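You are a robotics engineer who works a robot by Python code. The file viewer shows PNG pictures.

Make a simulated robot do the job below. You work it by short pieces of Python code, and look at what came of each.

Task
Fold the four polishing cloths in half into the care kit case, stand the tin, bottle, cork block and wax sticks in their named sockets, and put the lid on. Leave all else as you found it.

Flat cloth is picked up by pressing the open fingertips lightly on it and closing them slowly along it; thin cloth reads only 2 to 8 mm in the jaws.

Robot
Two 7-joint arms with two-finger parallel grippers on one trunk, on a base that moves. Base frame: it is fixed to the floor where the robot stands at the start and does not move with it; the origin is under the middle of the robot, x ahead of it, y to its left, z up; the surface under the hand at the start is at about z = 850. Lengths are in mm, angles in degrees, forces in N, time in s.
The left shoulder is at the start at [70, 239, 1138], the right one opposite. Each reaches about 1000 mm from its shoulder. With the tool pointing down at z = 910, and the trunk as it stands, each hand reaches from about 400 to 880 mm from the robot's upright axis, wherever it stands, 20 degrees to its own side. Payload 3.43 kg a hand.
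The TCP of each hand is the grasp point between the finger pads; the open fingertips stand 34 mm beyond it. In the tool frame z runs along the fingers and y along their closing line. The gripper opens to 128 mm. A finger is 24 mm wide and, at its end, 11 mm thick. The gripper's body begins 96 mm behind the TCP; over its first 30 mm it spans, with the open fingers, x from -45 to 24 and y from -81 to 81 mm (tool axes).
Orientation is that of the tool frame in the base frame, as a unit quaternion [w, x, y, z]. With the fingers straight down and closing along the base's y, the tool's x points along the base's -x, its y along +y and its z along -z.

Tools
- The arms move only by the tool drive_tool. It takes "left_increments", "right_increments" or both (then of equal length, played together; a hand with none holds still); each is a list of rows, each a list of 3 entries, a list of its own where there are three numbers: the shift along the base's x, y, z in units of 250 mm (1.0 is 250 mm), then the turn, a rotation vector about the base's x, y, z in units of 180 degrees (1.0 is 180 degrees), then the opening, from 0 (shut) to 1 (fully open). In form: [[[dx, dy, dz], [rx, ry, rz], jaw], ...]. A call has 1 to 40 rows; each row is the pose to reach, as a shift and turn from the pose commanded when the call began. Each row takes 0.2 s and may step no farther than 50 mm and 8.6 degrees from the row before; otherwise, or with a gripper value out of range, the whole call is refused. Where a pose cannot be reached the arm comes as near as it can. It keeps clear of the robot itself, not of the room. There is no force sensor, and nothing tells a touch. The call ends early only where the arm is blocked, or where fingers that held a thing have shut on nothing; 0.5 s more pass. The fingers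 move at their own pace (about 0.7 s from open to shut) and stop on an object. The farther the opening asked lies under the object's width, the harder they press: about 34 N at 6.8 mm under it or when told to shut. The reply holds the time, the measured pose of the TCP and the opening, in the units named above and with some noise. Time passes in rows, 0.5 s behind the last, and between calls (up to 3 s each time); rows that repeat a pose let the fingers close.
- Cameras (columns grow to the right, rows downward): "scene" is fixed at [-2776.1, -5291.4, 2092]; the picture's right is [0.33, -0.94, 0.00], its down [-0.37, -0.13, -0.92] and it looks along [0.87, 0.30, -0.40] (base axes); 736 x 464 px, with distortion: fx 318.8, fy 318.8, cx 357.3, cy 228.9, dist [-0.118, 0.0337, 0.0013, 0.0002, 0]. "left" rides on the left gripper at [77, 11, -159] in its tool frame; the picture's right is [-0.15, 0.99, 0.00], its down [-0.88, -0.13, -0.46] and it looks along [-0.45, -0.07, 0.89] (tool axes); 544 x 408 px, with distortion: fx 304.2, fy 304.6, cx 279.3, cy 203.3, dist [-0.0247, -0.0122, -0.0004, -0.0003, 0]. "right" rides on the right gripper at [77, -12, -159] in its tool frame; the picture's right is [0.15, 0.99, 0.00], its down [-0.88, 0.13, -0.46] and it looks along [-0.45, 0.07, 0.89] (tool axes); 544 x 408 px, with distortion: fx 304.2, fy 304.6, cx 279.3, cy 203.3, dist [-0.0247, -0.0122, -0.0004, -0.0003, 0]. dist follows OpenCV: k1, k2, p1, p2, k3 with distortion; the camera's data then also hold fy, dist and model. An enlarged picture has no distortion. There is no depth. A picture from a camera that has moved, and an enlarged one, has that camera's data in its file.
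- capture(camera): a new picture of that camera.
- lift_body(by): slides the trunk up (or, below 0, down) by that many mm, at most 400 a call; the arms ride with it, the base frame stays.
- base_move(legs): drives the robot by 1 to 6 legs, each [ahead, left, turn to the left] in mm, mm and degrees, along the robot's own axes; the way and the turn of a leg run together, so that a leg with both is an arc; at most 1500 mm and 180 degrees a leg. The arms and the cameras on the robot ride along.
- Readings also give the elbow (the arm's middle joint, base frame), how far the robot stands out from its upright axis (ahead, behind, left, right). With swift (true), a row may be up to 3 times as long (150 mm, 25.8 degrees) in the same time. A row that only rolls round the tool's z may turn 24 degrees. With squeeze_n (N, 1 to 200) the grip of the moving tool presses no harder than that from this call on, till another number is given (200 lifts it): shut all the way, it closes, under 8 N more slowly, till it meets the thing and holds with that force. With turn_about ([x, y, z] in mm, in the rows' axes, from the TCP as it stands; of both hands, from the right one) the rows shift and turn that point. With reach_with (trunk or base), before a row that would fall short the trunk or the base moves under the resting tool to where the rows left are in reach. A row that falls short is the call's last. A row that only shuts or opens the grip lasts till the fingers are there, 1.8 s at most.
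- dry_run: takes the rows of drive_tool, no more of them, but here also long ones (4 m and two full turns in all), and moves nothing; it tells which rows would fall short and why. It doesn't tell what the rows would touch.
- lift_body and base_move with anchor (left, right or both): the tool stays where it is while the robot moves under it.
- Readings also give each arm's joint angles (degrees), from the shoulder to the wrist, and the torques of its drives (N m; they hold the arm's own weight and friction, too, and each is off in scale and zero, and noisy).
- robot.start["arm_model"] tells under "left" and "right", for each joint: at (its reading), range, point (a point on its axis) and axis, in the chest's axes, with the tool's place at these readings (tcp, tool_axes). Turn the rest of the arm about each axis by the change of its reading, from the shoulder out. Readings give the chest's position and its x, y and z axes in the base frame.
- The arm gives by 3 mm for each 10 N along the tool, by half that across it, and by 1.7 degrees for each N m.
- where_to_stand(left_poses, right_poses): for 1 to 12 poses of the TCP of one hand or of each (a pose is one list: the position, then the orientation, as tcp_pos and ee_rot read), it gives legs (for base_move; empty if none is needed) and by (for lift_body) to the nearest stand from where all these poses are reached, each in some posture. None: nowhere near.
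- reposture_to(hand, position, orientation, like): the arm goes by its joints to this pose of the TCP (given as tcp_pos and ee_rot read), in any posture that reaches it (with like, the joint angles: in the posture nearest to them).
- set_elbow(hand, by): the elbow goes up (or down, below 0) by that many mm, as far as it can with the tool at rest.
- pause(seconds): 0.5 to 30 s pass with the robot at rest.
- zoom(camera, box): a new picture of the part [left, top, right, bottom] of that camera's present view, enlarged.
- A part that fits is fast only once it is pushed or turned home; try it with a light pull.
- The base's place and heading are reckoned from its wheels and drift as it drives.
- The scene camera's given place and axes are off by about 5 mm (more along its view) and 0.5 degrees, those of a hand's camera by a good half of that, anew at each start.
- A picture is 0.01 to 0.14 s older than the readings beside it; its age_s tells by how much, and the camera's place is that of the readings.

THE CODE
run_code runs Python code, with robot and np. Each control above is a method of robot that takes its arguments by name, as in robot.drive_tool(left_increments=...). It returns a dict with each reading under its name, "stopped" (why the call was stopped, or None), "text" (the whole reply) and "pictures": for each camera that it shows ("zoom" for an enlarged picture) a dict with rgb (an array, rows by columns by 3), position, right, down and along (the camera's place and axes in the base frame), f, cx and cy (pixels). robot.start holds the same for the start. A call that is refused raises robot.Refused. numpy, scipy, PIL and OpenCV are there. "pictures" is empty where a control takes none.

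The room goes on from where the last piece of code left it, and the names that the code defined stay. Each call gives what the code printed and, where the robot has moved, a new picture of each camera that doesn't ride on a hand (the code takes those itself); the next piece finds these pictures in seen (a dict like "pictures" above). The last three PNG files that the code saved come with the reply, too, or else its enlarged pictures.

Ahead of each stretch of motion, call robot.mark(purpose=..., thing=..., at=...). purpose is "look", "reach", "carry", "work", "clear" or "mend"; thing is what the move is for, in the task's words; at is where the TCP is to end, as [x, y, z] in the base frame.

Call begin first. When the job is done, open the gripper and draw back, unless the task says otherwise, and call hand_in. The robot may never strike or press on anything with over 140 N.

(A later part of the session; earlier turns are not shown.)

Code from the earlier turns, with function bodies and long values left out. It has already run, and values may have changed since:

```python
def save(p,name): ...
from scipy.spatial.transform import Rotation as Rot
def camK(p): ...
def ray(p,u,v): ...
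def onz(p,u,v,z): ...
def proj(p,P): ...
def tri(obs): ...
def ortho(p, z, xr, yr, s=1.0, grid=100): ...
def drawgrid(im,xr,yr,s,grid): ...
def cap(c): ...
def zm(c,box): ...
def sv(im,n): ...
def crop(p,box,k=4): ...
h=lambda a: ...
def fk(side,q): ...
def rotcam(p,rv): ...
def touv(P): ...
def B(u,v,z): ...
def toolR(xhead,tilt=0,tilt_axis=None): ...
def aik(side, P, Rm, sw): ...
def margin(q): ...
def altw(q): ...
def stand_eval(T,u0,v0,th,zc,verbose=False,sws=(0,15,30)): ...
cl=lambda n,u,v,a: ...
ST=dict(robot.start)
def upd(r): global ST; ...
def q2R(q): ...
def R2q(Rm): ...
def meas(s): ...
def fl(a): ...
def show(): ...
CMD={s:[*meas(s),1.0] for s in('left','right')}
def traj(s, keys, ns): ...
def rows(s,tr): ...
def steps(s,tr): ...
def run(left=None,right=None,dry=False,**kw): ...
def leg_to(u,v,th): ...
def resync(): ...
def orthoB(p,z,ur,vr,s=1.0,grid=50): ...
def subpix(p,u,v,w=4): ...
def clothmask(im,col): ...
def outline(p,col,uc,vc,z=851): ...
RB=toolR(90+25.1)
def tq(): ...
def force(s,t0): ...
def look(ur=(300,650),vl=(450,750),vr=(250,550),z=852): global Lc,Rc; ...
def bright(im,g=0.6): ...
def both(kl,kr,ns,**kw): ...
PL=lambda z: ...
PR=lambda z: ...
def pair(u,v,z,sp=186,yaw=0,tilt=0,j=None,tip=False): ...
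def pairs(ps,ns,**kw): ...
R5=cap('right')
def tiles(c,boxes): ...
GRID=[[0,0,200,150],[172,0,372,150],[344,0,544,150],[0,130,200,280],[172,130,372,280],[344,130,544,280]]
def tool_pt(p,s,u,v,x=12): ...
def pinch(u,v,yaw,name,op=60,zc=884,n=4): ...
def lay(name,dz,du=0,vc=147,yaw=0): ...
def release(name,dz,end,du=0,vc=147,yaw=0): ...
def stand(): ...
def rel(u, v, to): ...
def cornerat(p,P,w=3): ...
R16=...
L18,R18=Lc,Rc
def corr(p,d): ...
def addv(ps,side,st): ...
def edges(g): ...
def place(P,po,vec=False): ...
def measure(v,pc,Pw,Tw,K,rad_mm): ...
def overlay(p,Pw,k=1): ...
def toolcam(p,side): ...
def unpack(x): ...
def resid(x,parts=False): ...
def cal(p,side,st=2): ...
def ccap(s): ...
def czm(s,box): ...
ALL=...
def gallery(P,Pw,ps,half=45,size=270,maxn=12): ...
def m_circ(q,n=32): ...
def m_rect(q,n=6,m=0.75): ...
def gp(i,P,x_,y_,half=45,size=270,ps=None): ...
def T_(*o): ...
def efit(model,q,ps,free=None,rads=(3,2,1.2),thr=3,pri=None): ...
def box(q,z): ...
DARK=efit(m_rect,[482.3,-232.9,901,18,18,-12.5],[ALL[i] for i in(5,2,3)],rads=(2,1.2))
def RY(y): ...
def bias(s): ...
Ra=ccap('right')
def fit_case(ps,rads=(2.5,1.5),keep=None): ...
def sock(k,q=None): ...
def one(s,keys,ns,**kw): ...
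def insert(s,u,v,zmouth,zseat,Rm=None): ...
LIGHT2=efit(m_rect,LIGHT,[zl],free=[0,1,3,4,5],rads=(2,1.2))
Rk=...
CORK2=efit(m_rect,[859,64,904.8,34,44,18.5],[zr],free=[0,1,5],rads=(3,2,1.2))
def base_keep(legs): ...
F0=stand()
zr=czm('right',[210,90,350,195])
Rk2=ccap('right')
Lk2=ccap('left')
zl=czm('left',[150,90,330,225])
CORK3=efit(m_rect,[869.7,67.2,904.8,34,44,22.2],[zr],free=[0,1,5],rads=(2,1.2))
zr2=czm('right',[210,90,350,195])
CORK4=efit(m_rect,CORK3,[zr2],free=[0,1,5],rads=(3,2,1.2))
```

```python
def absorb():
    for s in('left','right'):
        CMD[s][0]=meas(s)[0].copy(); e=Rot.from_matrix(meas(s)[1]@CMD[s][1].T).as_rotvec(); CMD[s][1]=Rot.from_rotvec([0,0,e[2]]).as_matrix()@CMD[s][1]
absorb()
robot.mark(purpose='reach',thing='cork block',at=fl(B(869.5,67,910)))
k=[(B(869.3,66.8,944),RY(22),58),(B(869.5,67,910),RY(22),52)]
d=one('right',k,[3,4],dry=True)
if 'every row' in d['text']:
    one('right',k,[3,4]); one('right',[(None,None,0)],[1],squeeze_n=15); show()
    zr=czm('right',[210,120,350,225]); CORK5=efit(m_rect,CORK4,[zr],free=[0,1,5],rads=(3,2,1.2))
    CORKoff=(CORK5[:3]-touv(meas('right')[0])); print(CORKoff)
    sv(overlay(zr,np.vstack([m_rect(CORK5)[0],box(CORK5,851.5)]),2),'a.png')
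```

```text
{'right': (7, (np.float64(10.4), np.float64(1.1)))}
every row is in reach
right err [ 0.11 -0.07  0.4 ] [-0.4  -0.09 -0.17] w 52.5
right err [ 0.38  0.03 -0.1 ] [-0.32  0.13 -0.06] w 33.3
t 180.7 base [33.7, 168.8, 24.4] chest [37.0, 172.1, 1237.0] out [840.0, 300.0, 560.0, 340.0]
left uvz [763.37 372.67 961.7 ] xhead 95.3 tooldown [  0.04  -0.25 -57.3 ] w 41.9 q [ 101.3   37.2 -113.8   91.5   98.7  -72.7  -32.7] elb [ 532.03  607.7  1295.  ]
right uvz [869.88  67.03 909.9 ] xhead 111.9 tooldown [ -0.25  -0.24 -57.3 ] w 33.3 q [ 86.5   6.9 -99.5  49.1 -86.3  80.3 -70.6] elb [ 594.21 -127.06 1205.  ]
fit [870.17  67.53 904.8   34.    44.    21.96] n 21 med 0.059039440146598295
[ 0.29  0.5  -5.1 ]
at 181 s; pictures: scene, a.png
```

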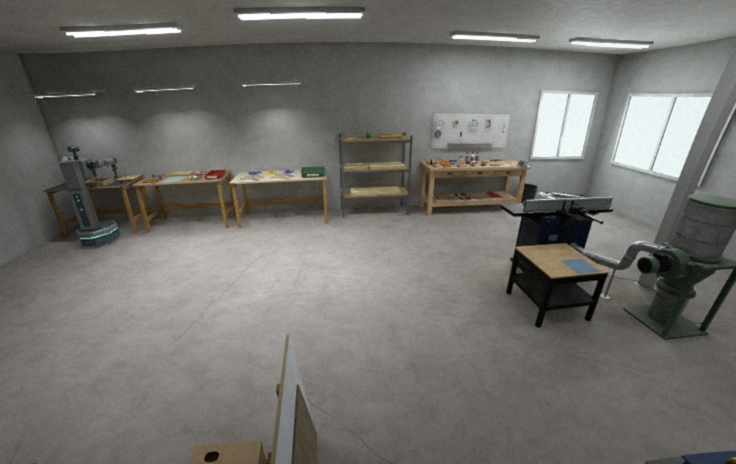

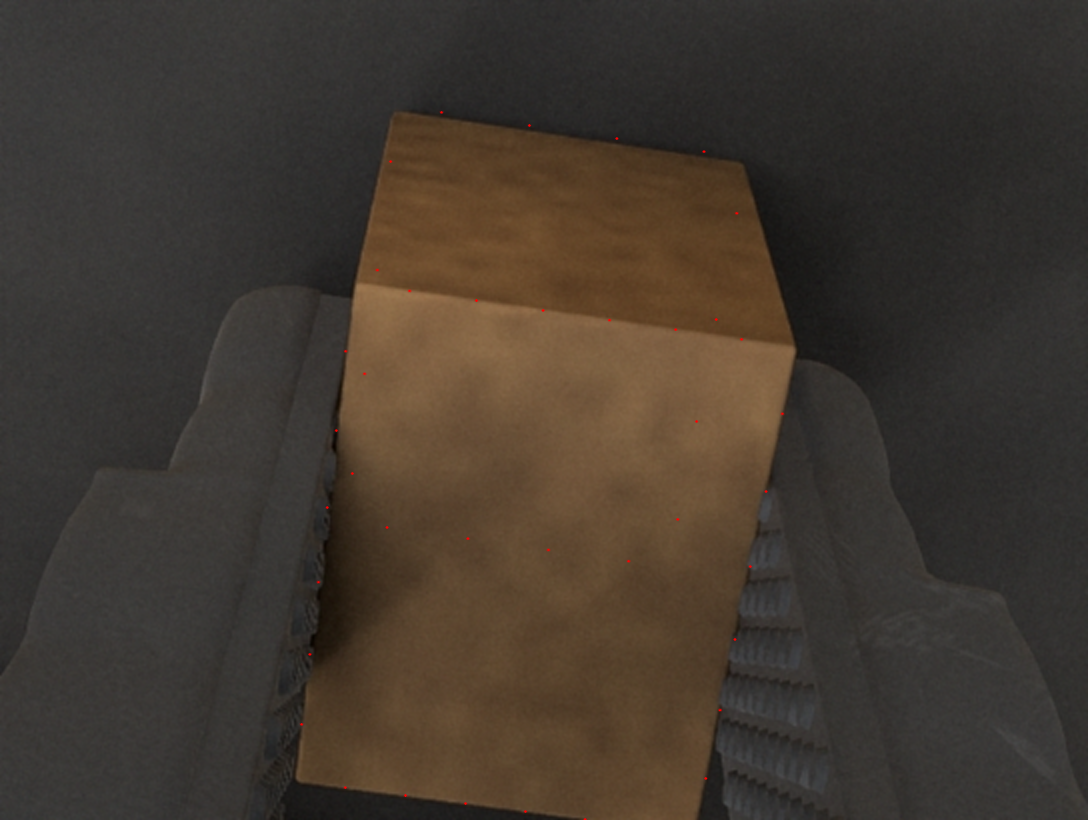

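```python
sc_=sock('c'); u,v,yw=rel(sc_[0],sc_[1]-0.4,F0); print(u,v,yw)
robot.mark(purpose='carry',thing='cork block',at=fl(B(sc_[0],sc_[1],918)))
k=[(B(862,68,980),RY(21),0),(B(740,90,1014),RY(14),0),(B(u,v,1006),RY(yw-0.1),0)]
one('right',k,[4,5,9],dry=True); one('right',k,[4,5,9])
base_keep([leg_to(*F0)]); absorb()
ts=[cal(p,'right') for p in tiles('right',GRID)]; CASE=fit_case(ts,rads=(5,2.5,1.5)); sc_=sock('c'); print('socket',sc_)
one('right',[(B(sc_[0]-0.3,sc_[1]-0.4,942),RY(CASE[2]),0)],[5]); show()
ts=[cal(p,'right') for p in tiles('right',GRID)]; q=fit_case(ts); print('socket',sock('c',q))
zr=czm('right',[210,110,350,230]); P=touv(meas('right')[0])
C5=efit(m_rect,[P[0]+.3,P[1]+0.4,P[2]-5.1,34,44,0],[zr],free=[0,1,5],rads=(2,1.2))
sv(np.hstack([cap('left')['rgb'],cap('right')['rgb']]),'a.png')
sv(overlay(zr,np.vstack([m_rect(C5)[0],box(C5,C5[2]-53),m_rect([*sock('c',q),36,46,q[2]])[0]]),2),'b.png')
```

```text
468.6713002774403 132.0959299237843 0.1999999999999993
{'right': (18, (np.float64(37.7), np.float64(1.9)))}
every row is in reach
right err [-0.21 -0.49  0.9 ] [-0.1   0.06  0.22] w 33.1
left bias [ 2.5  4.1 -1. ]
right bias [ 3.27  2.44 -0.5 ]
case [500.47 146.22  -0.07] n 105 med 0.1848110524484968
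socket [414.44 119.36 876.57]
right err [-0.73 -0.21  0.  ] [-0.1   0.06  0.04] w 33.1
t 188.0 base [-13.1, 132.9, 23.9] chest [-9.2, 138.6, 1235.1] out [730.0, 300.0, 560.0, 390.0]
left uvz [709.34 358.45 961.4 ] xhead 95.0 tooldown [ -0.03  -0.16 -57.3 ] w 41.9 q [ 101.4   37.2 -113.8   91.4   98.9  -72.9  -32.8] elb [ 479.15  593.82 1293.  ]
right uvz [413.41 118.74 942.  ] xhead 90.0 tooldown [ -0.1   -0.06 -57.3 ] w 33.1 q [  92.5   13.4 -102.9  131.8  -96.6   79.3   27.5] elb [ 532.74 -189.92 1245.9 ]
case [500.54 146.46  -0.15] n 123 med 0.10557680853396552
socket [414.48 119.71 876.57]
fit [414.01 119.53 936.9   34.    44.     0.24] n 20 med 0.04394918528337042
at 188 s; pictures: scene, a.png, b.png
```

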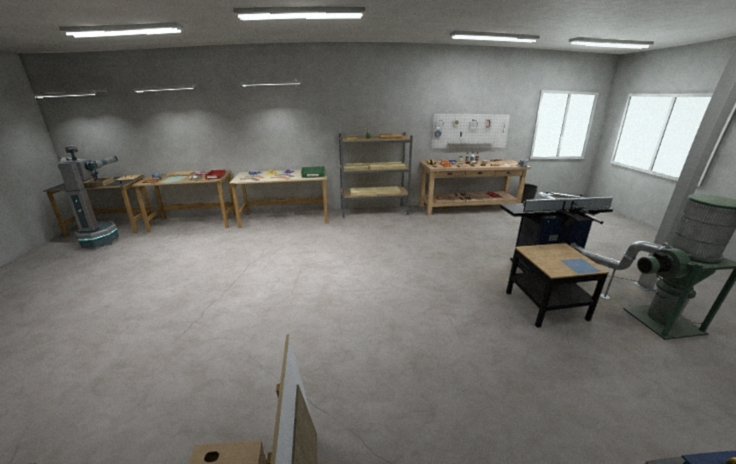

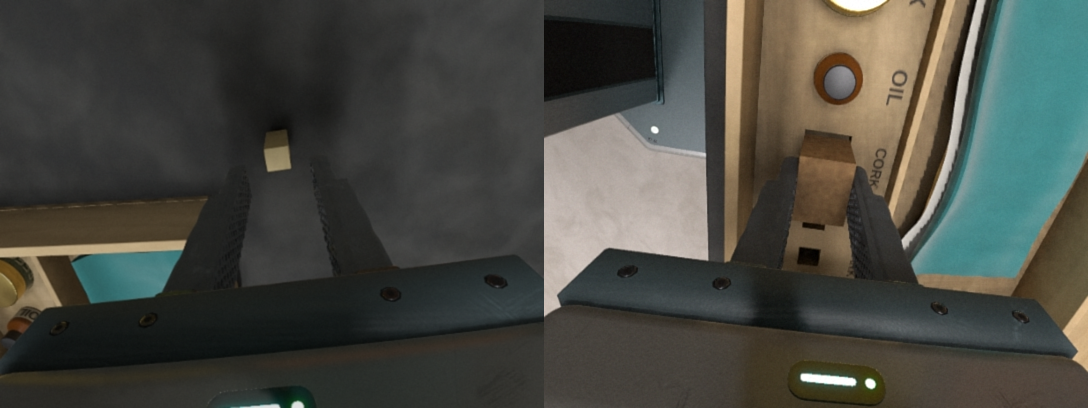

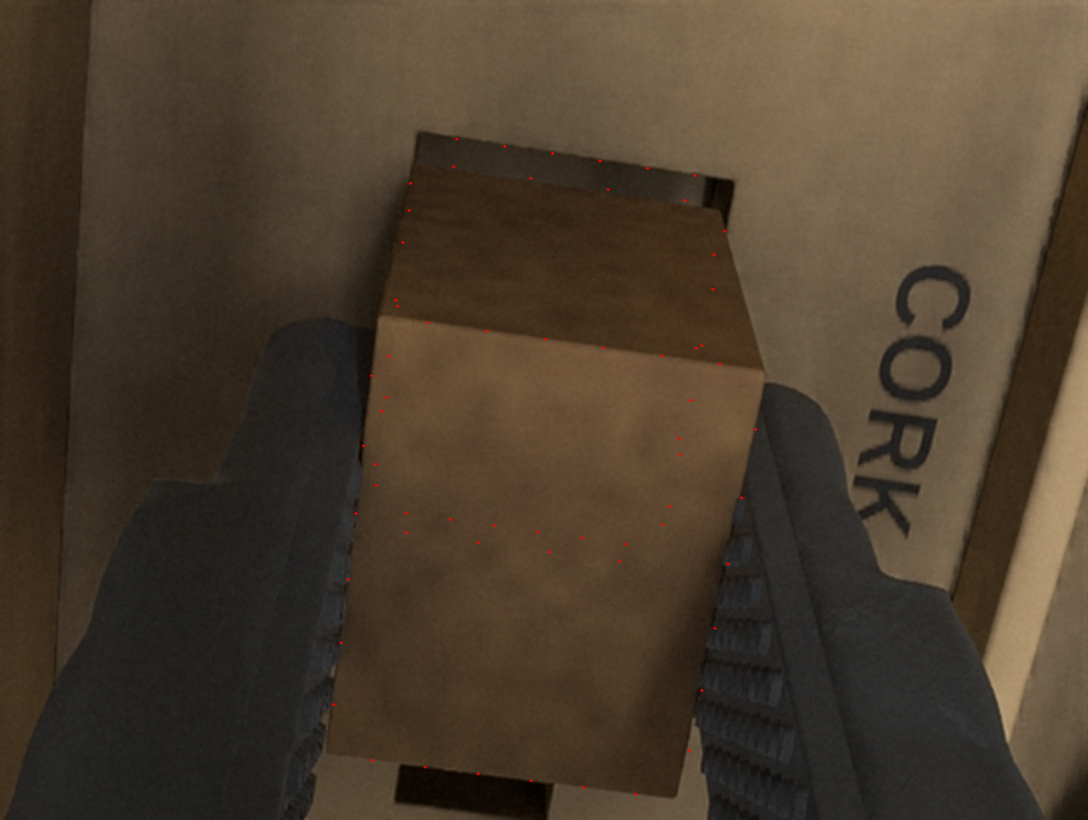

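```python
CASE=q.copy(); c=touv(CMD['right'][0]); ok=insert('right',c[0]+0.5,c[1]+0.2,935,918.6,RY(-0.35)); print(ok)
zr=czm('right',[210,110,350,230]); zl=czm('left',[230,110,330,185])
LIGHT3=efit(m_rect,LIGHT2,[zl],free=[0,1,5],rads=(3,2,1.2)); print(bias('left'))
sv(np.hstack([overlay(zl,m_rect(LIGHT3)[0]),zr['rgb']]),'b.png')
```

```text
right err [-1.11  0.08  0.2 ] [-0.19  0.12 -0.1 ] w 33.1
F [ 0.43  1.29 -0.08]
right err [-1.15 -0.23  0.9 ] [-0.1   0.06 -0.1 ] w 33.1
F [0.06 1.1  0.2 ] z 918.7
True
fit [708.51 361.64 901.48  18.3   17.74   4.4 ] n 24 med 0.05438267203664904
[-0.94  0.11  0.6 ]
at 190 s; pictures: scene, b.png
```

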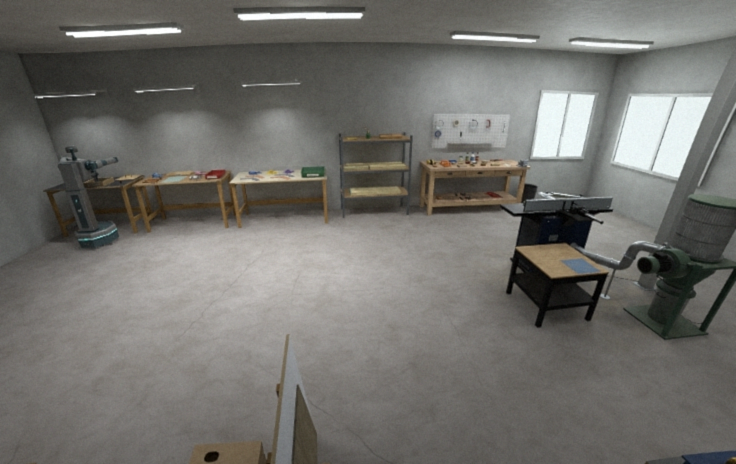

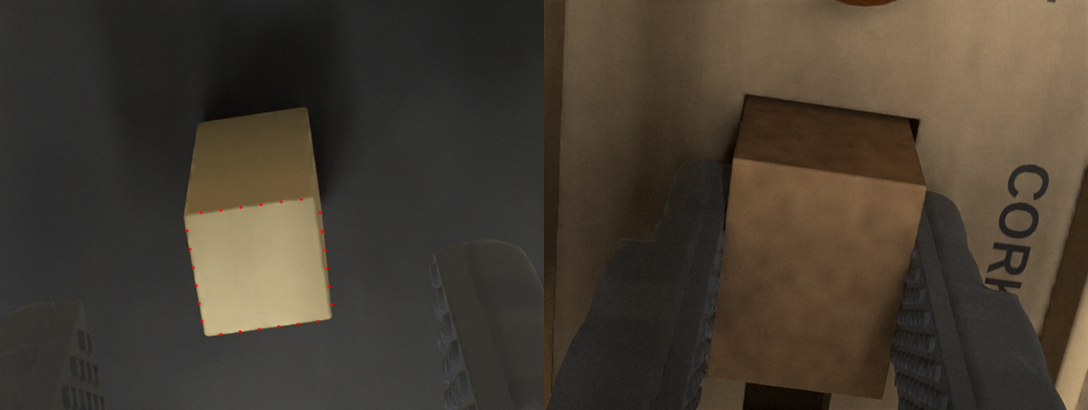

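```python
CMD['right'][0]=CMD['right'][0]+B(-1.0,0,0.2); CMD['left'][0]=CMD['left'][0]+B(-0.8,0.1,0.5)
c=touv(CMD['right'][0])
robot.mark(purpose='clear',thing='cork block',at=fl(B(c[0],c[1],985)))
one('right',[(B(c[0],c[1],918.8),None,46),(None,None,46)],[1,1])
robot.mark(purpose='reach',thing='wax sticks',at=fl(B(482,-233,910)))
tr=traj('right',[(B(c[0]+1,c[1],980),None,46),(B(440,0,1010),RY(-4),44),(B(478,-205,1000),RY(-11),42),(B(482,-233.2,962),RY(-12.2),42)],[4,4,6,3])
tl=traj('left',[(B(708.5,361.4,945),RY(4.6),42),(B(708.5,361.6,910),RY(4.6),36),(None,None,36)],[4,5,8])
d=run(tl,tr,dry=True)
if 'every row' in d['text']:
    run(tl,tr); show()
    zr=czm('right',[230,110,330,185]); zl=czm('left',[230,130,330,205])
    sv(np.hstack([cap('left')['rgb'],cap('right')['rgb']]),'a.png')
    DARK2=efit(m_rect,DARK,[zr],free=[0,1,3,4,5],rads=(3,2,1.2)); LIGHT4=efit(m_rect,LIGHT3,[zl],free=[0,1,5],rads=(2,1.2))
    sv(np.hstack([overlay(zl,m_rect(LIGHT4)[0]),overlay(zr,m_rect(DARK2)[0])]),'b.png')
```

```text
right err [-0.32 -0.37  0.  ] [-0.25  0.03 -0.1 ] w 46.2
{'left': (17, (np.float64(9.1), np.float64(0.1))), 'right': (17, (np.float64(41.4), np.float64(1.4)))}
every row is in reach
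left err [0.22 0.01 0.6 ] [-0.02 -0.26 -0.11] w 35.9
right err [ 0.1  -0.25 -0.2 ] [0.07 0.09 0.08] w 43.2
t 195.5 base [-13.1, 132.9, 23.9] chest [-9.1, 136.7, 1234.9] out [720.0, 300.0, 560.0, 700.0]
left uvz [708.72 361.61 910.6 ] xhead 94.5 tooldown [  0.22  -0.12 -57.3 ] w 35.9 q [  96.6   37.1 -114.4   90.3   95.3  -69.2  -33.2] elb [ 483.62  593.94 1263.  ]
right uvz [ 482.1  -233.45  961.8 ] xhead 77.9 tooldown [ -0.05   0.1  -57.3 ] w 43.2 q [  96.6   69.2 -104.5  130.5  -93.7   82.   -17.9] elb [ 283.14 -505.88 1248.  ]
fit [ 482.28 -233.13  900.9    17.39   17.58  -12.26] n 24 med 0.0034064784561829787
fit [708.15 361.62 901.48  18.3   17.74   5.12] n 20 med 0.28420323330592895
at 195 s; pictures: scene, a.png, b.png
```

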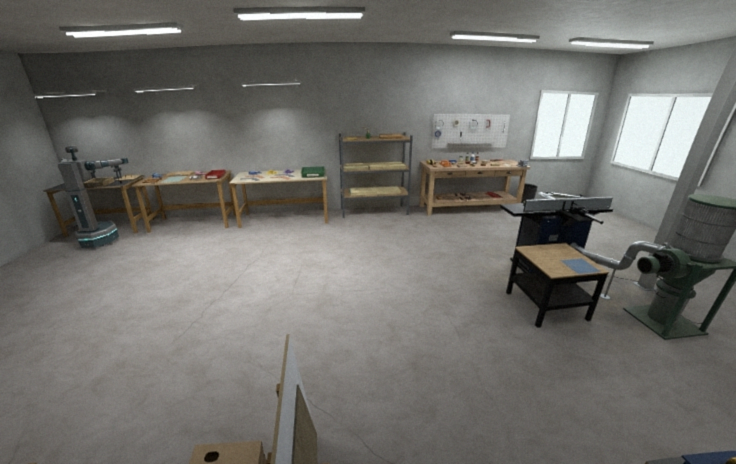

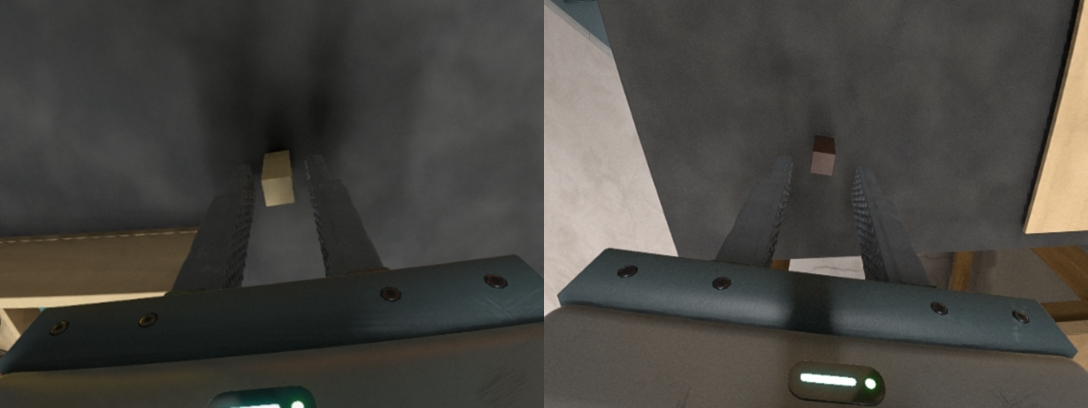

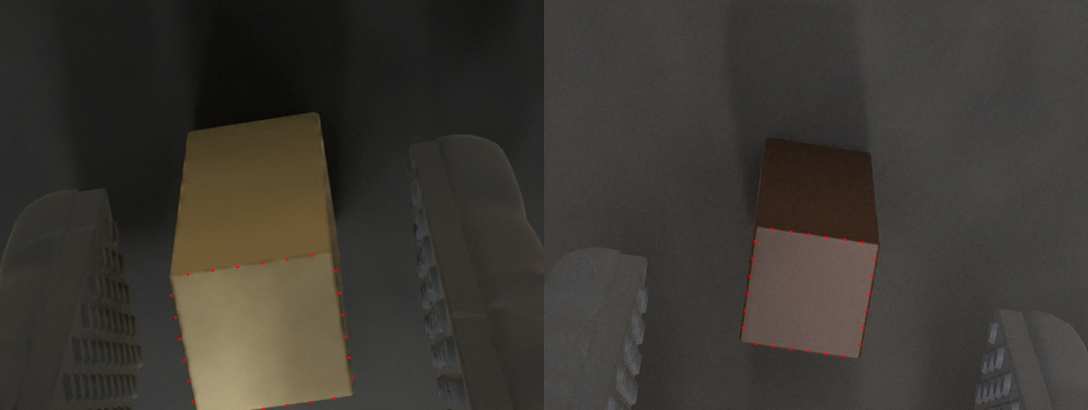

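```python
one('right',[(B(482.2,-233,910),RY(-12.3),36)],[5])
both([(None,None,0)],[(None,None,0)],[1],squeeze_n=12); show()
zr=czm('right',[225,135,335,218]); zl=czm('left',[225,135,335,218])
LIGHT5=efit(m_rect,[*LIGHT4[:3],17.6,17.6,4.6],[zl],free=[0,1,5],rads=(1.5,1)); DARK3=efit(m_rect,[*DARK2[:3],17.5,17.5,-12.3],[zr],free=[0,1,5],rads=(1.5,1))
Loff=LIGHT5[:3]-touv(meas('left')[0]); Doff=DARK3[:3]-touv(meas('right')[0]); print(Loff,Doff)
sv(np.hstack([overlay(zl,np.vstack([m_rect(LIGHT5)[0],box(LIGHT5,851.5)])),overlay(zr,np.vstack([m_rect(DARK3)[0],box(DARK3,851.5)]))]),'b.png')
```

```text
right err [ 0.29 -0.08 -0.2 ] [0.04 0.41 0.18] w 36.0
left err [0.26 0.32 0.2 ] [-0.1   0.06 -0.11] w 17.4
right err [ 0.42  0.19 -0.3 ] [0.11 0.5  0.27] w 17.4
t 198.9 base [-13.1, 132.9, 23.9] chest [-9.0, 136.7, 1234.6] out [730.0, 300.0, 560.0, 700.0]
left uvz [708.76 361.92 910.2 ] xhead 94.5 tooldown [ -0.09  -0.07 -57.3 ] w 17.4 q [  96.5   37.  -114.3   90.    95.5  -69.6  -33.5] elb [ 484.1   592.61 1263.  ]
right uvz [ 482.62 -232.81  909.7 ] xhead 78.0 tooldown [ -0.41   0.31 -57.3 ] w 17.4 q [  92.2   67.9 -108.7  128.7  -99.7   76.4  -17.3] elb [ 291.55 -502.09 1232.  ]
fit [709.01 361.52 901.48  17.6   17.6    4.59] n 24 med 0.1372640076894939
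fit [ 483.16 -233.07  900.9    17.5    17.5   -11.37] n 23 med 0.10486902054478557
[ 0.26 -0.4  -8.72] [ 0.54 -0.26 -8.8 ]
at 199 s; pictures: scene, b.png
```

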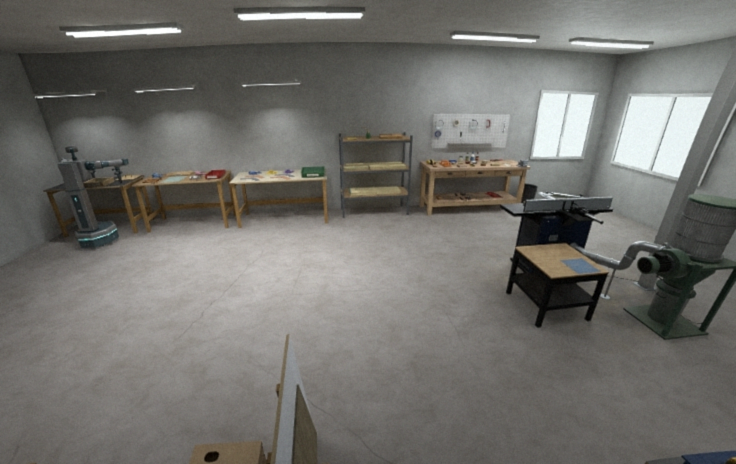

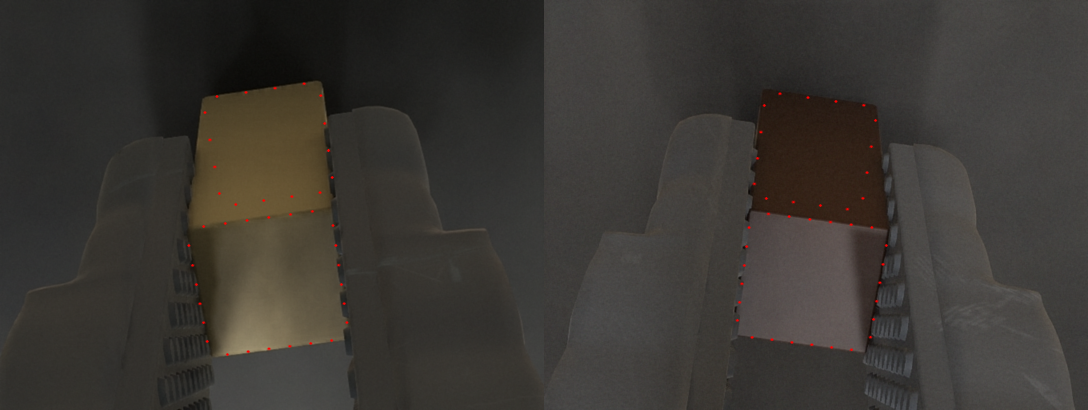

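```python
sl=sock('l'); sd=sock('d')
robot.mark(purpose='carry',thing='light wax stick',at=fl(B(sl[0],sl[1],919)))
tl=traj('left',[(B(704,358,985),RY(4.5),0),(B(620,275,1014),RY(3),0),(B(440,88,1005),RY(0),0),(B(sl[0]-.4,sl[1]+.2,972),RY(-0.1),0),(B(sl[0]-.4,sl[1]+.2,942),RY(-0.1),0)],[4,4,7,3,3])
tr=traj('right',[(B(480,-231,975),RY(-11),0),(B(450,-190,1008),RY(-4),0)],[7,14])
d=run(tl,tr,dry=True)
def stickfit(s,k,off):
    ts=[cal(p,s) for p in tiles(s,GRID)]; q=fit_case(ts); so=sock(k,q); print('socket',so)
    z_=czm(s,[225,120,335,218]); P=touv(meas(s)[0])
    C=efit(m_rect,[*(P+off),17.5,17.5,0],[z_],free=[0,1,5],rads=(1.5,1))
    sv(np.hstack([cap('left')['rgb'],cap('right')['rgb']]),'a.png')
    sv(overlay(z_,np.vstack([m_rect(C)[0],box(C,C[2]-49.5),m_rect([*so,20,20,q[2]])[0]]),2),'b.png'); print('to go',so[:2]-C[:2],q[2]-C[5]); return so[:2]-C[:2]
if 'every row' in d['text']:
    run(tl,tr); show(); dl=stickfit('left','l',Loff)
```

```text
{'left': (21, (np.float64(44.1), np.float64(0.6))), 'right': (21, (np.float64(11.8), np.float64(0.6)))}
every row is in reach
left err [-0.45  0.26  0.5 ] [-0.28 -0.23  0.07] w 17.4
right err [ 0.7  -0.14 -0.3 ] [-0.12  0.22 -0.  ] w 17.4
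t 203.6 base [-13.1, 132.9, 23.9] chest [-8.8, 135.3, 1234.0] out [580.0, 300.0, 310.0, 690.0]
left uvz [413.41  66.18 942.5 ] xhead 90.0 tooldown [  0.09  -0.35 -57.3 ] w 17.4 q [ 102.7    2.9 -111.1  125.2   88.4  -65.8   31.6] elb [ 541.32  349.36 1317.  ]
right uvz [ 450.7  -190.14 1007.7 ] xhead 86.0 tooldown [ -0.26  -0.02 -57.3 ] w 17.4 q [ 102.7   65.6 -102.9  138.   -87.4   85.3  -15.5] elb [ 304.31 -493.71 1273.  ]
case [500.85 146.06  -0.29] n 83 med 0.1202668406587532
socket [414.37  65.53 876.57]
fit [413.67  65.61 933.78  17.5   17.5    0.51] n 16 med 0.059218939915936256
to go [ 0.7  -0.07] -0.8002165310325813
at 204 s; pictures: scene, a.png, b.png
```

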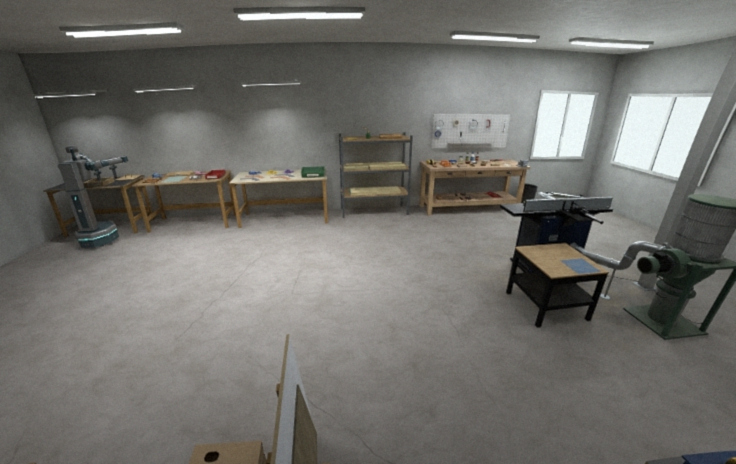

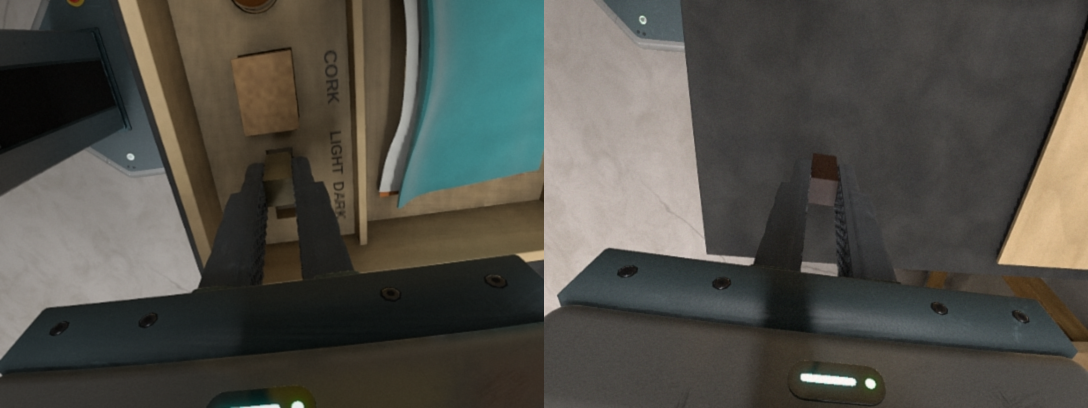

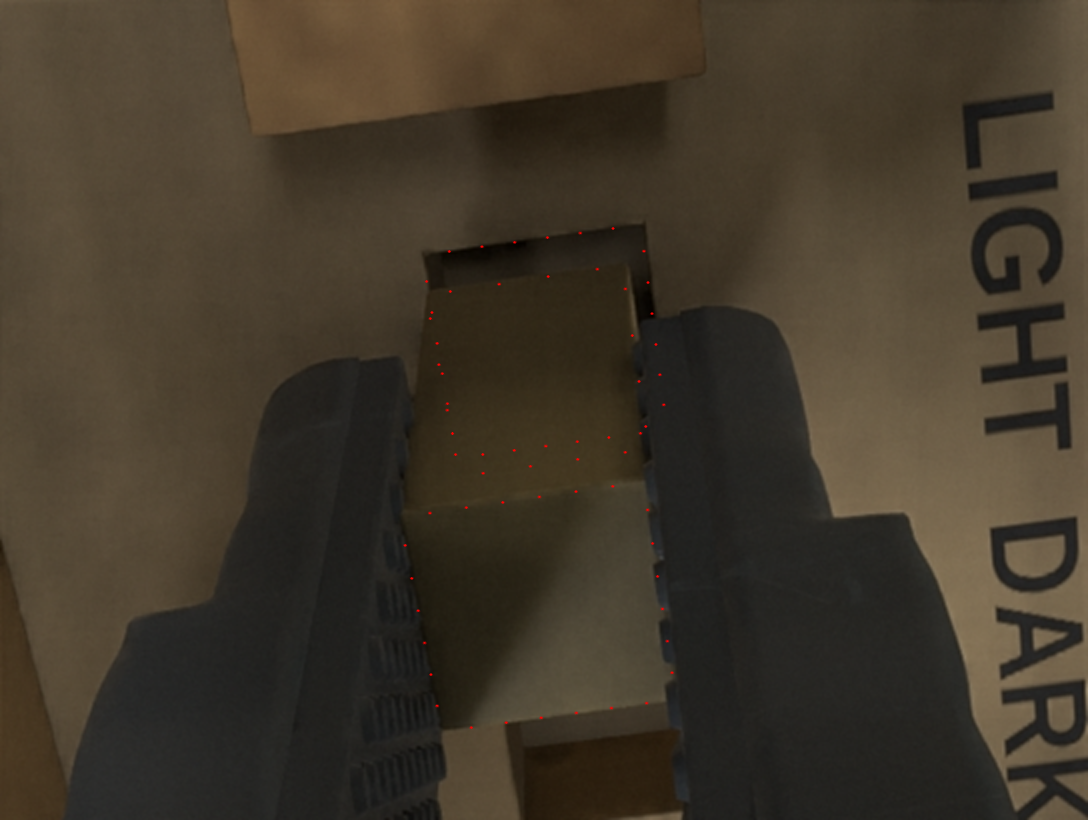

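```python
c=touv(CMD['left'][0]); ok=insert('left',c[0]+0.65,c[1]-0.05,935.3,918.9,RY(-0.4)); print(ok)
if ok:
    zl=czm('left',[225,120,335,218]); sv(zl['rgb'],'c.png')
    c=touv(CMD['left'][0])
    robot.mark(purpose='clear',thing='light wax stick',at=fl(B(500,400,1070)))
    one('left',[(B(c[0],c[1],919),None,30),(None,None,30)],[1,1])
    robot.mark(purpose='carry',thing='dark wax stick',at=fl(B(sd[0],sd[1],919)))
    tl=traj('left',[(B(c[0]+1,c[1]+1,985),None,30),(B(470,230,1050),RB,80),(B(510,390,1080),RB,128),(None,None,128)],[4,6,6,4])
    tr=traj('right',[(B(448,-180,1008),RY(-3.5),0),(B(422,5,1003),RY(-0.5),0),(B(sd[0]-1,sd[1]+.2,972),RY(-0.4),0),(B(sd[0]-1,sd[1]+.2,942),RY(-0.4),0)],[6,8,3,3])
    d=run(tl,tr,dry=True)
    if 'every row' in d['text']:
        run(tl,tr); show(); dd=stickfit('right','d',Doff)
```

```text
left err [ 0.22 -0.64  0.5 ] [-0.22 -0.13 -0.05] w 17.4
F [0.2  0.06 0.21]
left err [-0.15 -0.03  0.9 ] [-0.22 -0.13 -0.05] w 17.4
F [-0.43 -0.21  1.57] z 919.0
True
left err [-0.11  0.07  0.3 ] [-0.25  0.03  0.05] w 30.4
{'left': (20, (np.float64(38.8), np.float64(0.1))), 'right': (20, (np.float64(31.7), np.float64(0.5)))}
every row is in reach
left err [-0.06  0.35  0.3 ] [-0.1   0.06 -0.19] w 127.9
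right err [ 0.13 -0.    0.6 ] [ 0.03  0.25 -0.2 ] w 17.4
t 211.6 base [-13.1, 132.9, 23.9] chest [-10.0, 138.0, 1234.3] out [540.0, 300.0, 650.0, 490.0]
left uvz [ 509.94  390.35 1080.3 ] xhead 89.8 tooldown [ -0.1   -0.06 -57.3 ] w 127.9 q [ 118.3   55.5 -110.2  129.3  104.3  -83.   -18.9] elb [ 368.26  696.56 1352.  ]
right uvz [413.3   24.93 942.6 ] xhead 89.4 tooldown [ -0.22   0.13 -57.3 ] w 17.4 q [  92.2   28.5 -104.   140.1  -98.7   80.1   21.5] elb [ 497.91 -297.29 1242.  ]
case [500.67 146.18  -0.22] n 111 med 0.06502621024262654
socket [414.15  24.57 876.57]
fit [414.03  24.65 933.8   17.5   17.5   -0.23] n 23 med 0.09524437306678521
to go [ 0.12 -0.08] 0.0019954881504511968
at 212 s; pictures: scene, c.png, a.png, b.png
```

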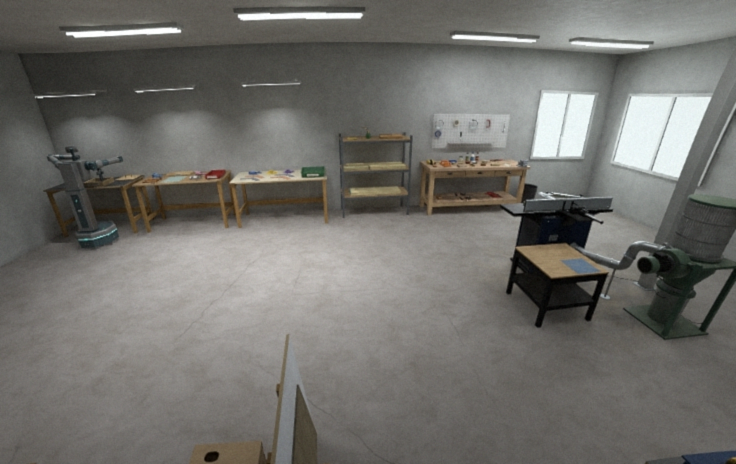

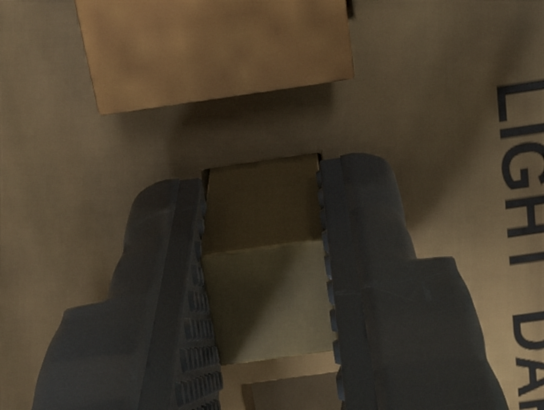

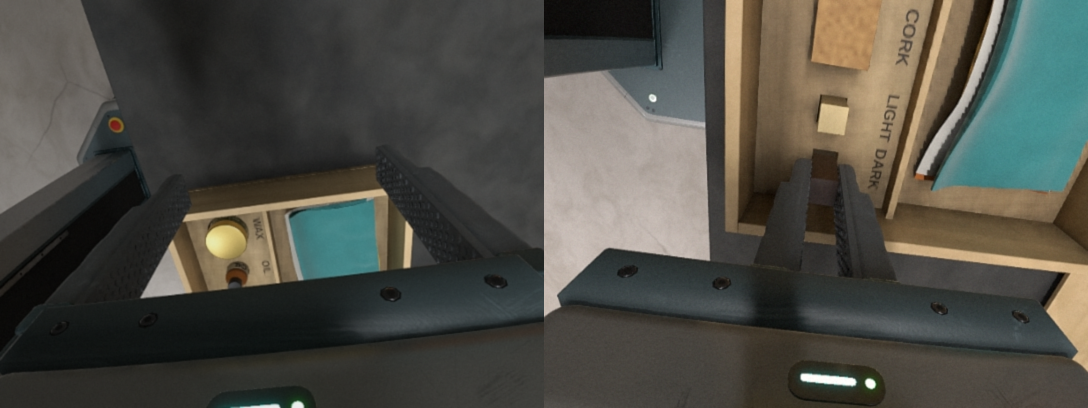

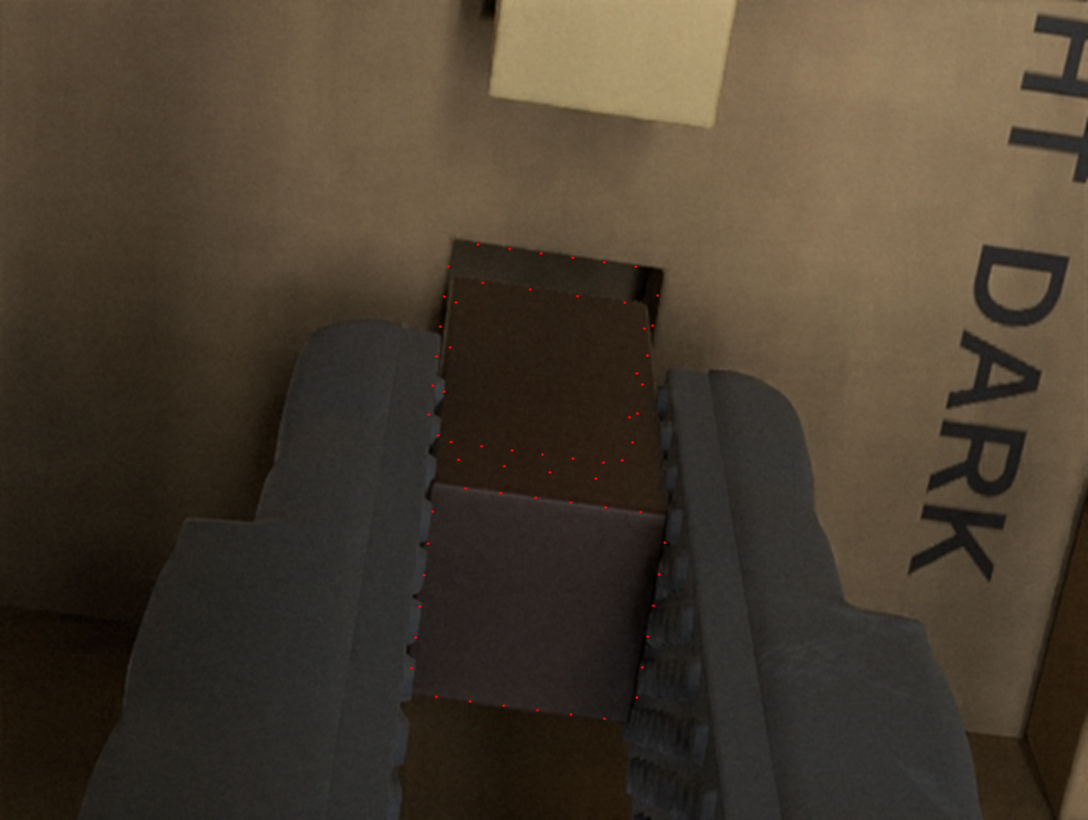

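```python
c=touv(CMD['right'][0]); ok=insert('right',c[0]+0.15,c[1]-0.05,934.8,918.4); print(ok)
sv(czm('right',[225,120,335,218])['rgb'],'c.png')
ps=[ALL[i] for i in(1,3,4)]+[cal(R5,'right',1),cal(R16,'right'),cal(R18,'right'),Rk,Rk2,Ra]
LID=efit(lambda q:m_rect(q,n=14,m=0.92),[838,-170,862,300,330,0],ps,rads=(6,3,1.5),thr=8)
Ph=B(838,-170,890)
sv(gallery(Ph,None,ALL,half=70,size=300,maxn=8),'a.png')
sv(np.vstack([np.hstack([overlay(p,m_rect(LID,14,.92)[0]) for p in ps[i:i+2]]) for i in(0,4)]),'b.png')
```

```text
right err [-0.1  -0.36  0.5 ] [ 0.03  0.25 -0.2 ] w 17.4
F [0.85 0.29 2.08]
right err [0.6 0.2 1. ] [ 0.03  0.25 -0.2 ] w 17.4
F [ 2.92 -1.18  2.16] z 918.6
True
fit [ 837.26 -169.48  862.4   301.4   330.5    -0.14] n 180 med 0.1716462986688882
at 214 s; pictures: scene, c.png, a.png, b.png
```

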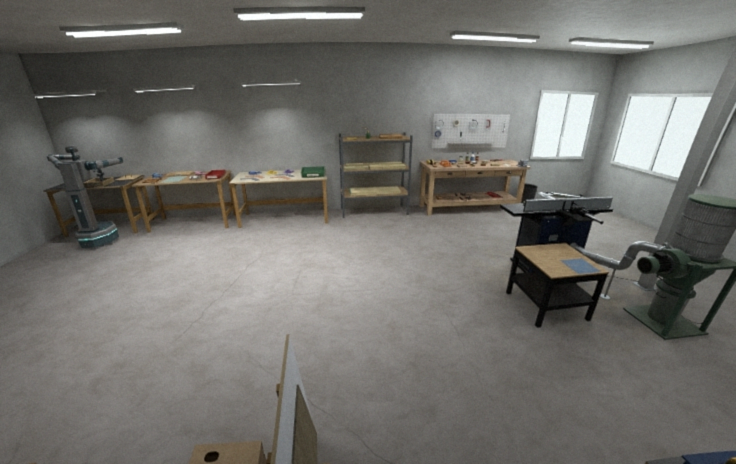

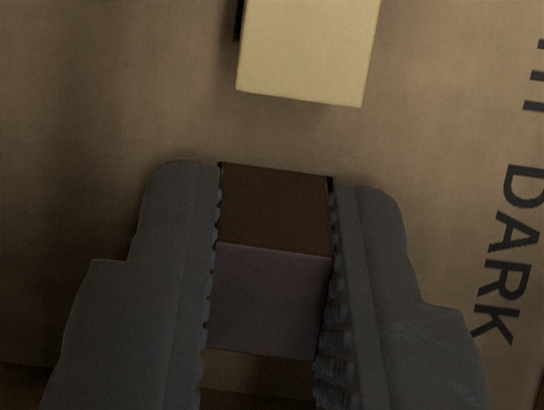

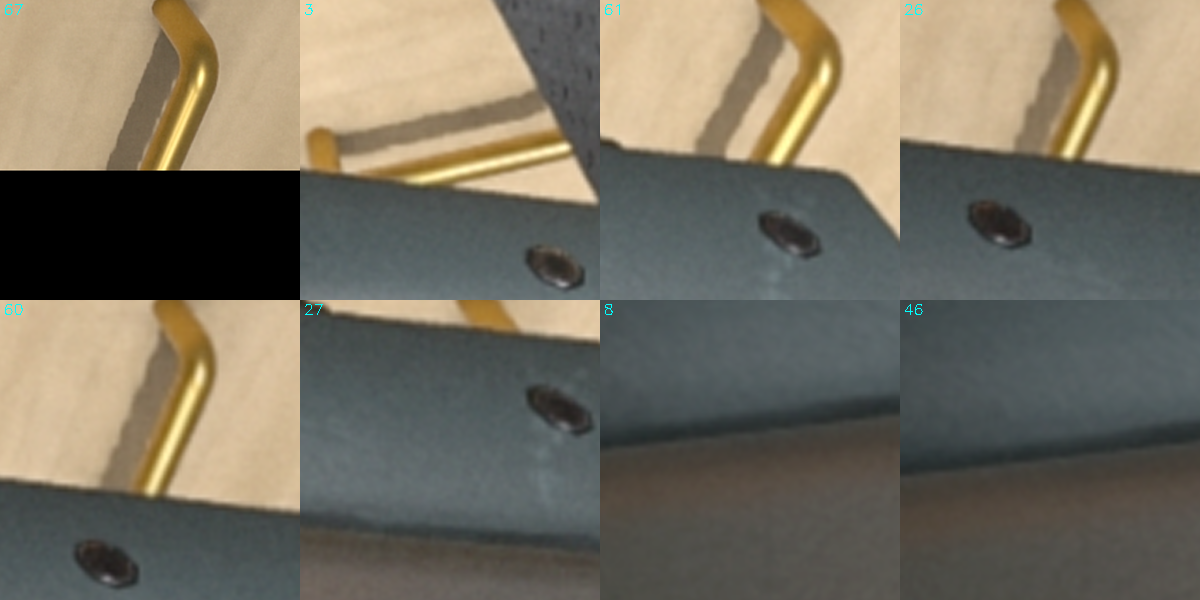

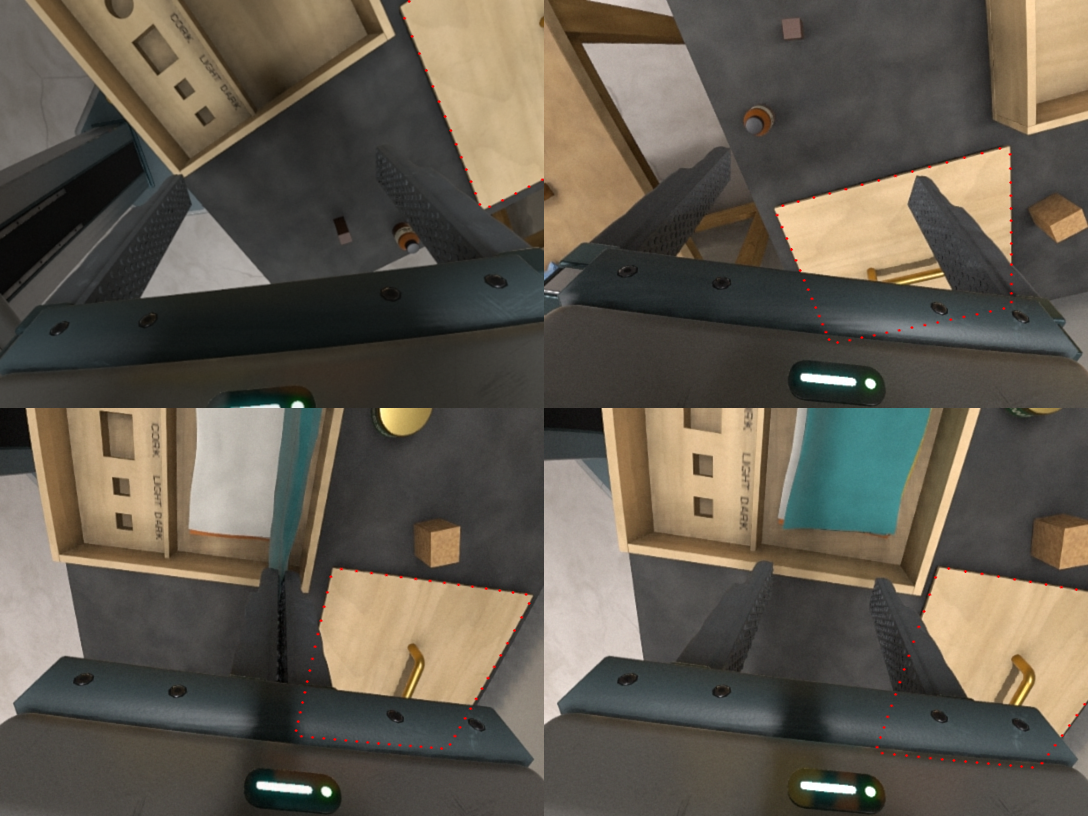

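```python
for o in (gp(3,Ph,470,167,70,300),gp(61,Ph,800,112,70,300),gp(67,Ph,181,115,70,300)):
    C,w=ray(*o); C=touv(C); w=touv(w); print(C+w*(837.3-C[0])/w[0])
c=touv(CMD['right'][0])
robot.mark(purpose='clear',thing='dark wax stick',at=fl(B(480,20,1050)))
one('right',[(B(c[0],c[1],918.6),None,30),(None,None,30)],[1,1])
one('right',[(B(c[0]+1,c[1],985),None,30),(B(500,15,1060),RB,60)],[4,5])
Rz_=ccap('right'); Lz_=ccap('left')
sv(np.hstack([Lz_['rgb'],Rz_['rgb']]),'a.png')
sv(np.hstack([bright(zm('left',[170,170,420,300])['rgb'],0.8),bright(zm('right',[130,0,430,200])['rgb'],0.8)]),'b.png')
sv(zm('scene',[88,160,140,192])['rgb'],'c.png')
```

```text
[ 837.3  -164.6   903.65]
[ 837.3  -140.02  902.03]
[ 837.3  -142.18  901.07]
right err [0.29 0.01 0.1 ] [0.06 0.1  0.3 ] w 30.4
right err [ 0.57 -0.14  0.3 ] [-0.01  0.41 -0.1 ] w 60.4
at 216 s; pictures: scene, a.png, b.png, c.png
```

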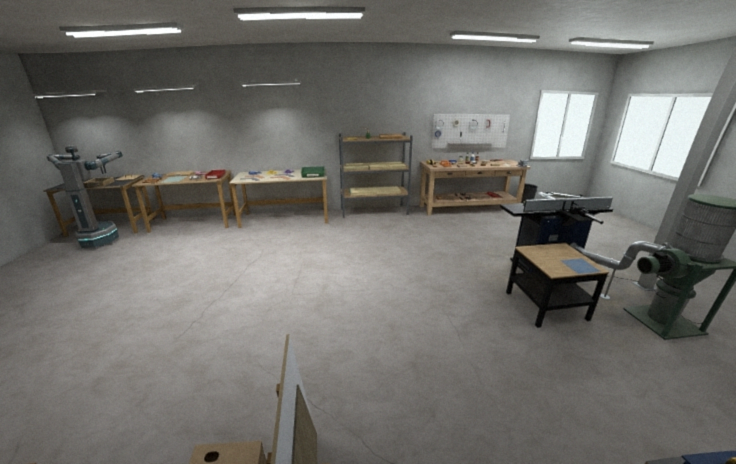

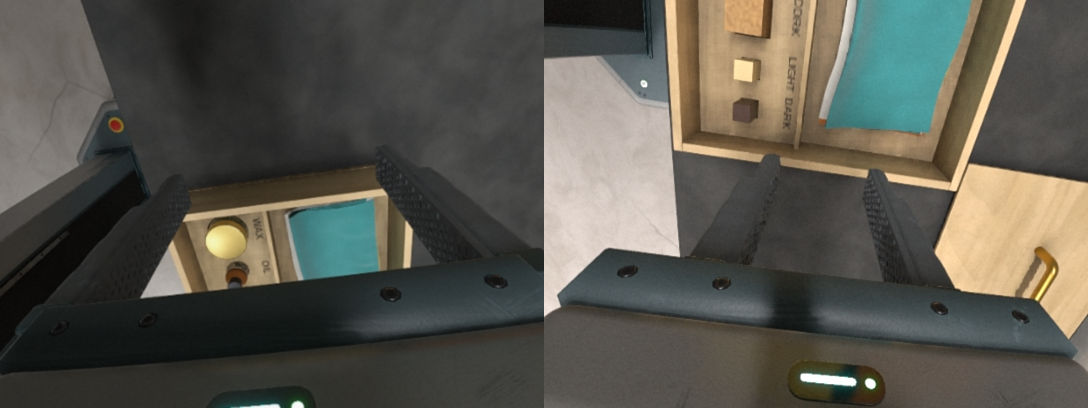

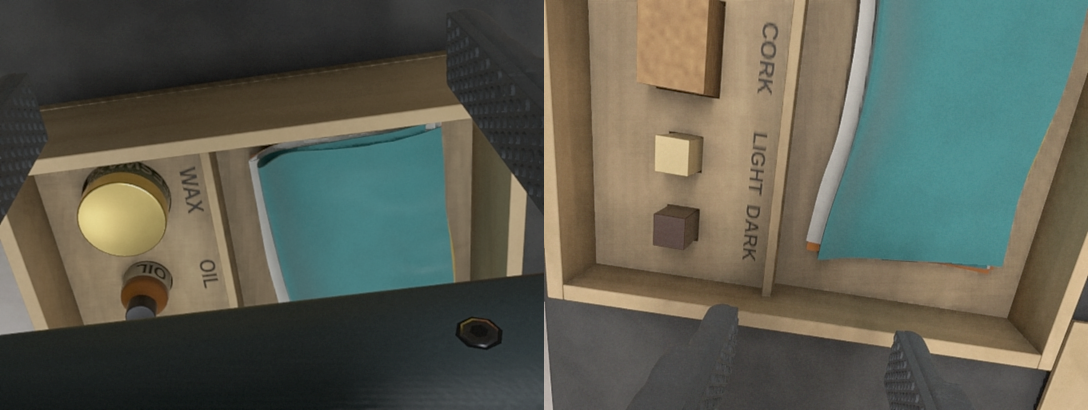

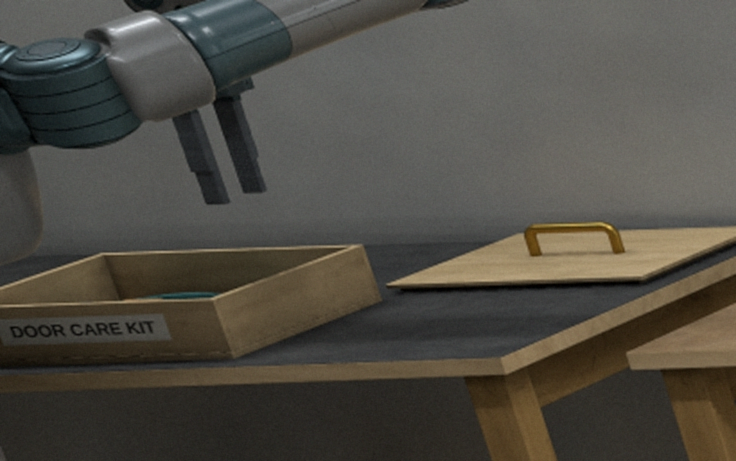

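```python
robot.mark(purpose='reach',thing='lid',at=fl(B(837.2,-169.8,912)))
k=[(B(790,-145,1020),RB,50),(B(836.8,-169.8,968),RY(-0.1),46)]
d=one('right',k+[(B(836.8,-169.8,912),RY(-0.1),46)],[9,4,4],dry=True)
if 'every row' in d['text']:
    one('right',k,[9,4]); show()
    Rl=ccap('right'); ts=[cal(p,'right') for p in tiles('right',GRID)]
    LID2=efit(lambda q:m_rect(q,n=20,m=0.95),[837.2,-169.8,863,300,330,-0.1],ts,free=[0,1,5],rads=(4,2,1.2),thr=8)
    zr=czm('right',[170,40,390,270])
    bar=np.array([B(LID2[0]+du_,LID2[1]+dv_,902) for du_ in(-5,5) for dv_ in range(-40,41,10)]+[B(LID2[0],LID2[1]+dv_,863) for dv_ in(-55,55)])
    sv(np.hstack([overlay(Rl,m_rect(LID2,20,.95)[0]),overlay(zr,bar)[:408]]),'a.png')
```

```text
{'right': (17, (np.float64(46.6), np.float64(0.0)))}
every row is in reach
right err [ 0.62 -0.3   0.  ] [-0.07  0.32  0.07] w 47.2
t 219.6 base [-13.1, 132.9, 23.9] chest [-9.1, 138.1, 1234.5] out [860.0, 300.0, 650.0, 460.0]
left uvz [ 509.9   390.03 1080.4 ] xhead 89.9 tooldown [ -0.1   -0.06 -57.3 ] w 127.9 q [ 118.3   55.5 -110.2  129.4  104.3  -83.   -18.7] elb [ 367.35  696.99 1352.  ]
right uvz [ 837.42 -170.1   968.  ] xhead 90.0 tooldown [ -0.32   0.07 -57.3 ] w 47.2 q [ 90.9  24.3 -98.6  48.  -83.7  84.5 -67.8] elb [ 510.58 -267.88 1237.  ]
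Traceback (most recent call last):
  File "code74", line 8, in <module>
    LID2=efit(lambda q:m_rect(q,n=20,m=0.95),[837.2,-169.8,863,300,330,-0.1],ts,free=[0,1,5],rads=(4,2,1.2),thr=8)
  File "code51", line 32, in efit
    so=least_squares(rs,q[free],loss='cauchy',f_scale=0.4); q[free]=so.x
  File "code51", line 31, in rs
    return np.concatenate([((proj(p,Pw[m[:,0].astype(int)])-m[:,1:3])*m[:,3:5]).sum(1)*m[:,5] for p,m in zip(ps,M) if len(m)])
           ~~~~~~~~~~~~~~^^^^^^^^^^^^^^^^^^^^^^^^^^^^^^^^^^^^^^^^^^^^^^^^^^^^^^^^^^^^^^^^^^^^^^^^^^^^^^^^^^^^^^^^^^^^^^^^^^^^^
ValueError: need at least one array to concatenate
at 220 s; pictures: scene, 472_zoom.png, 473_zoom.png, 474_zoom.png
```

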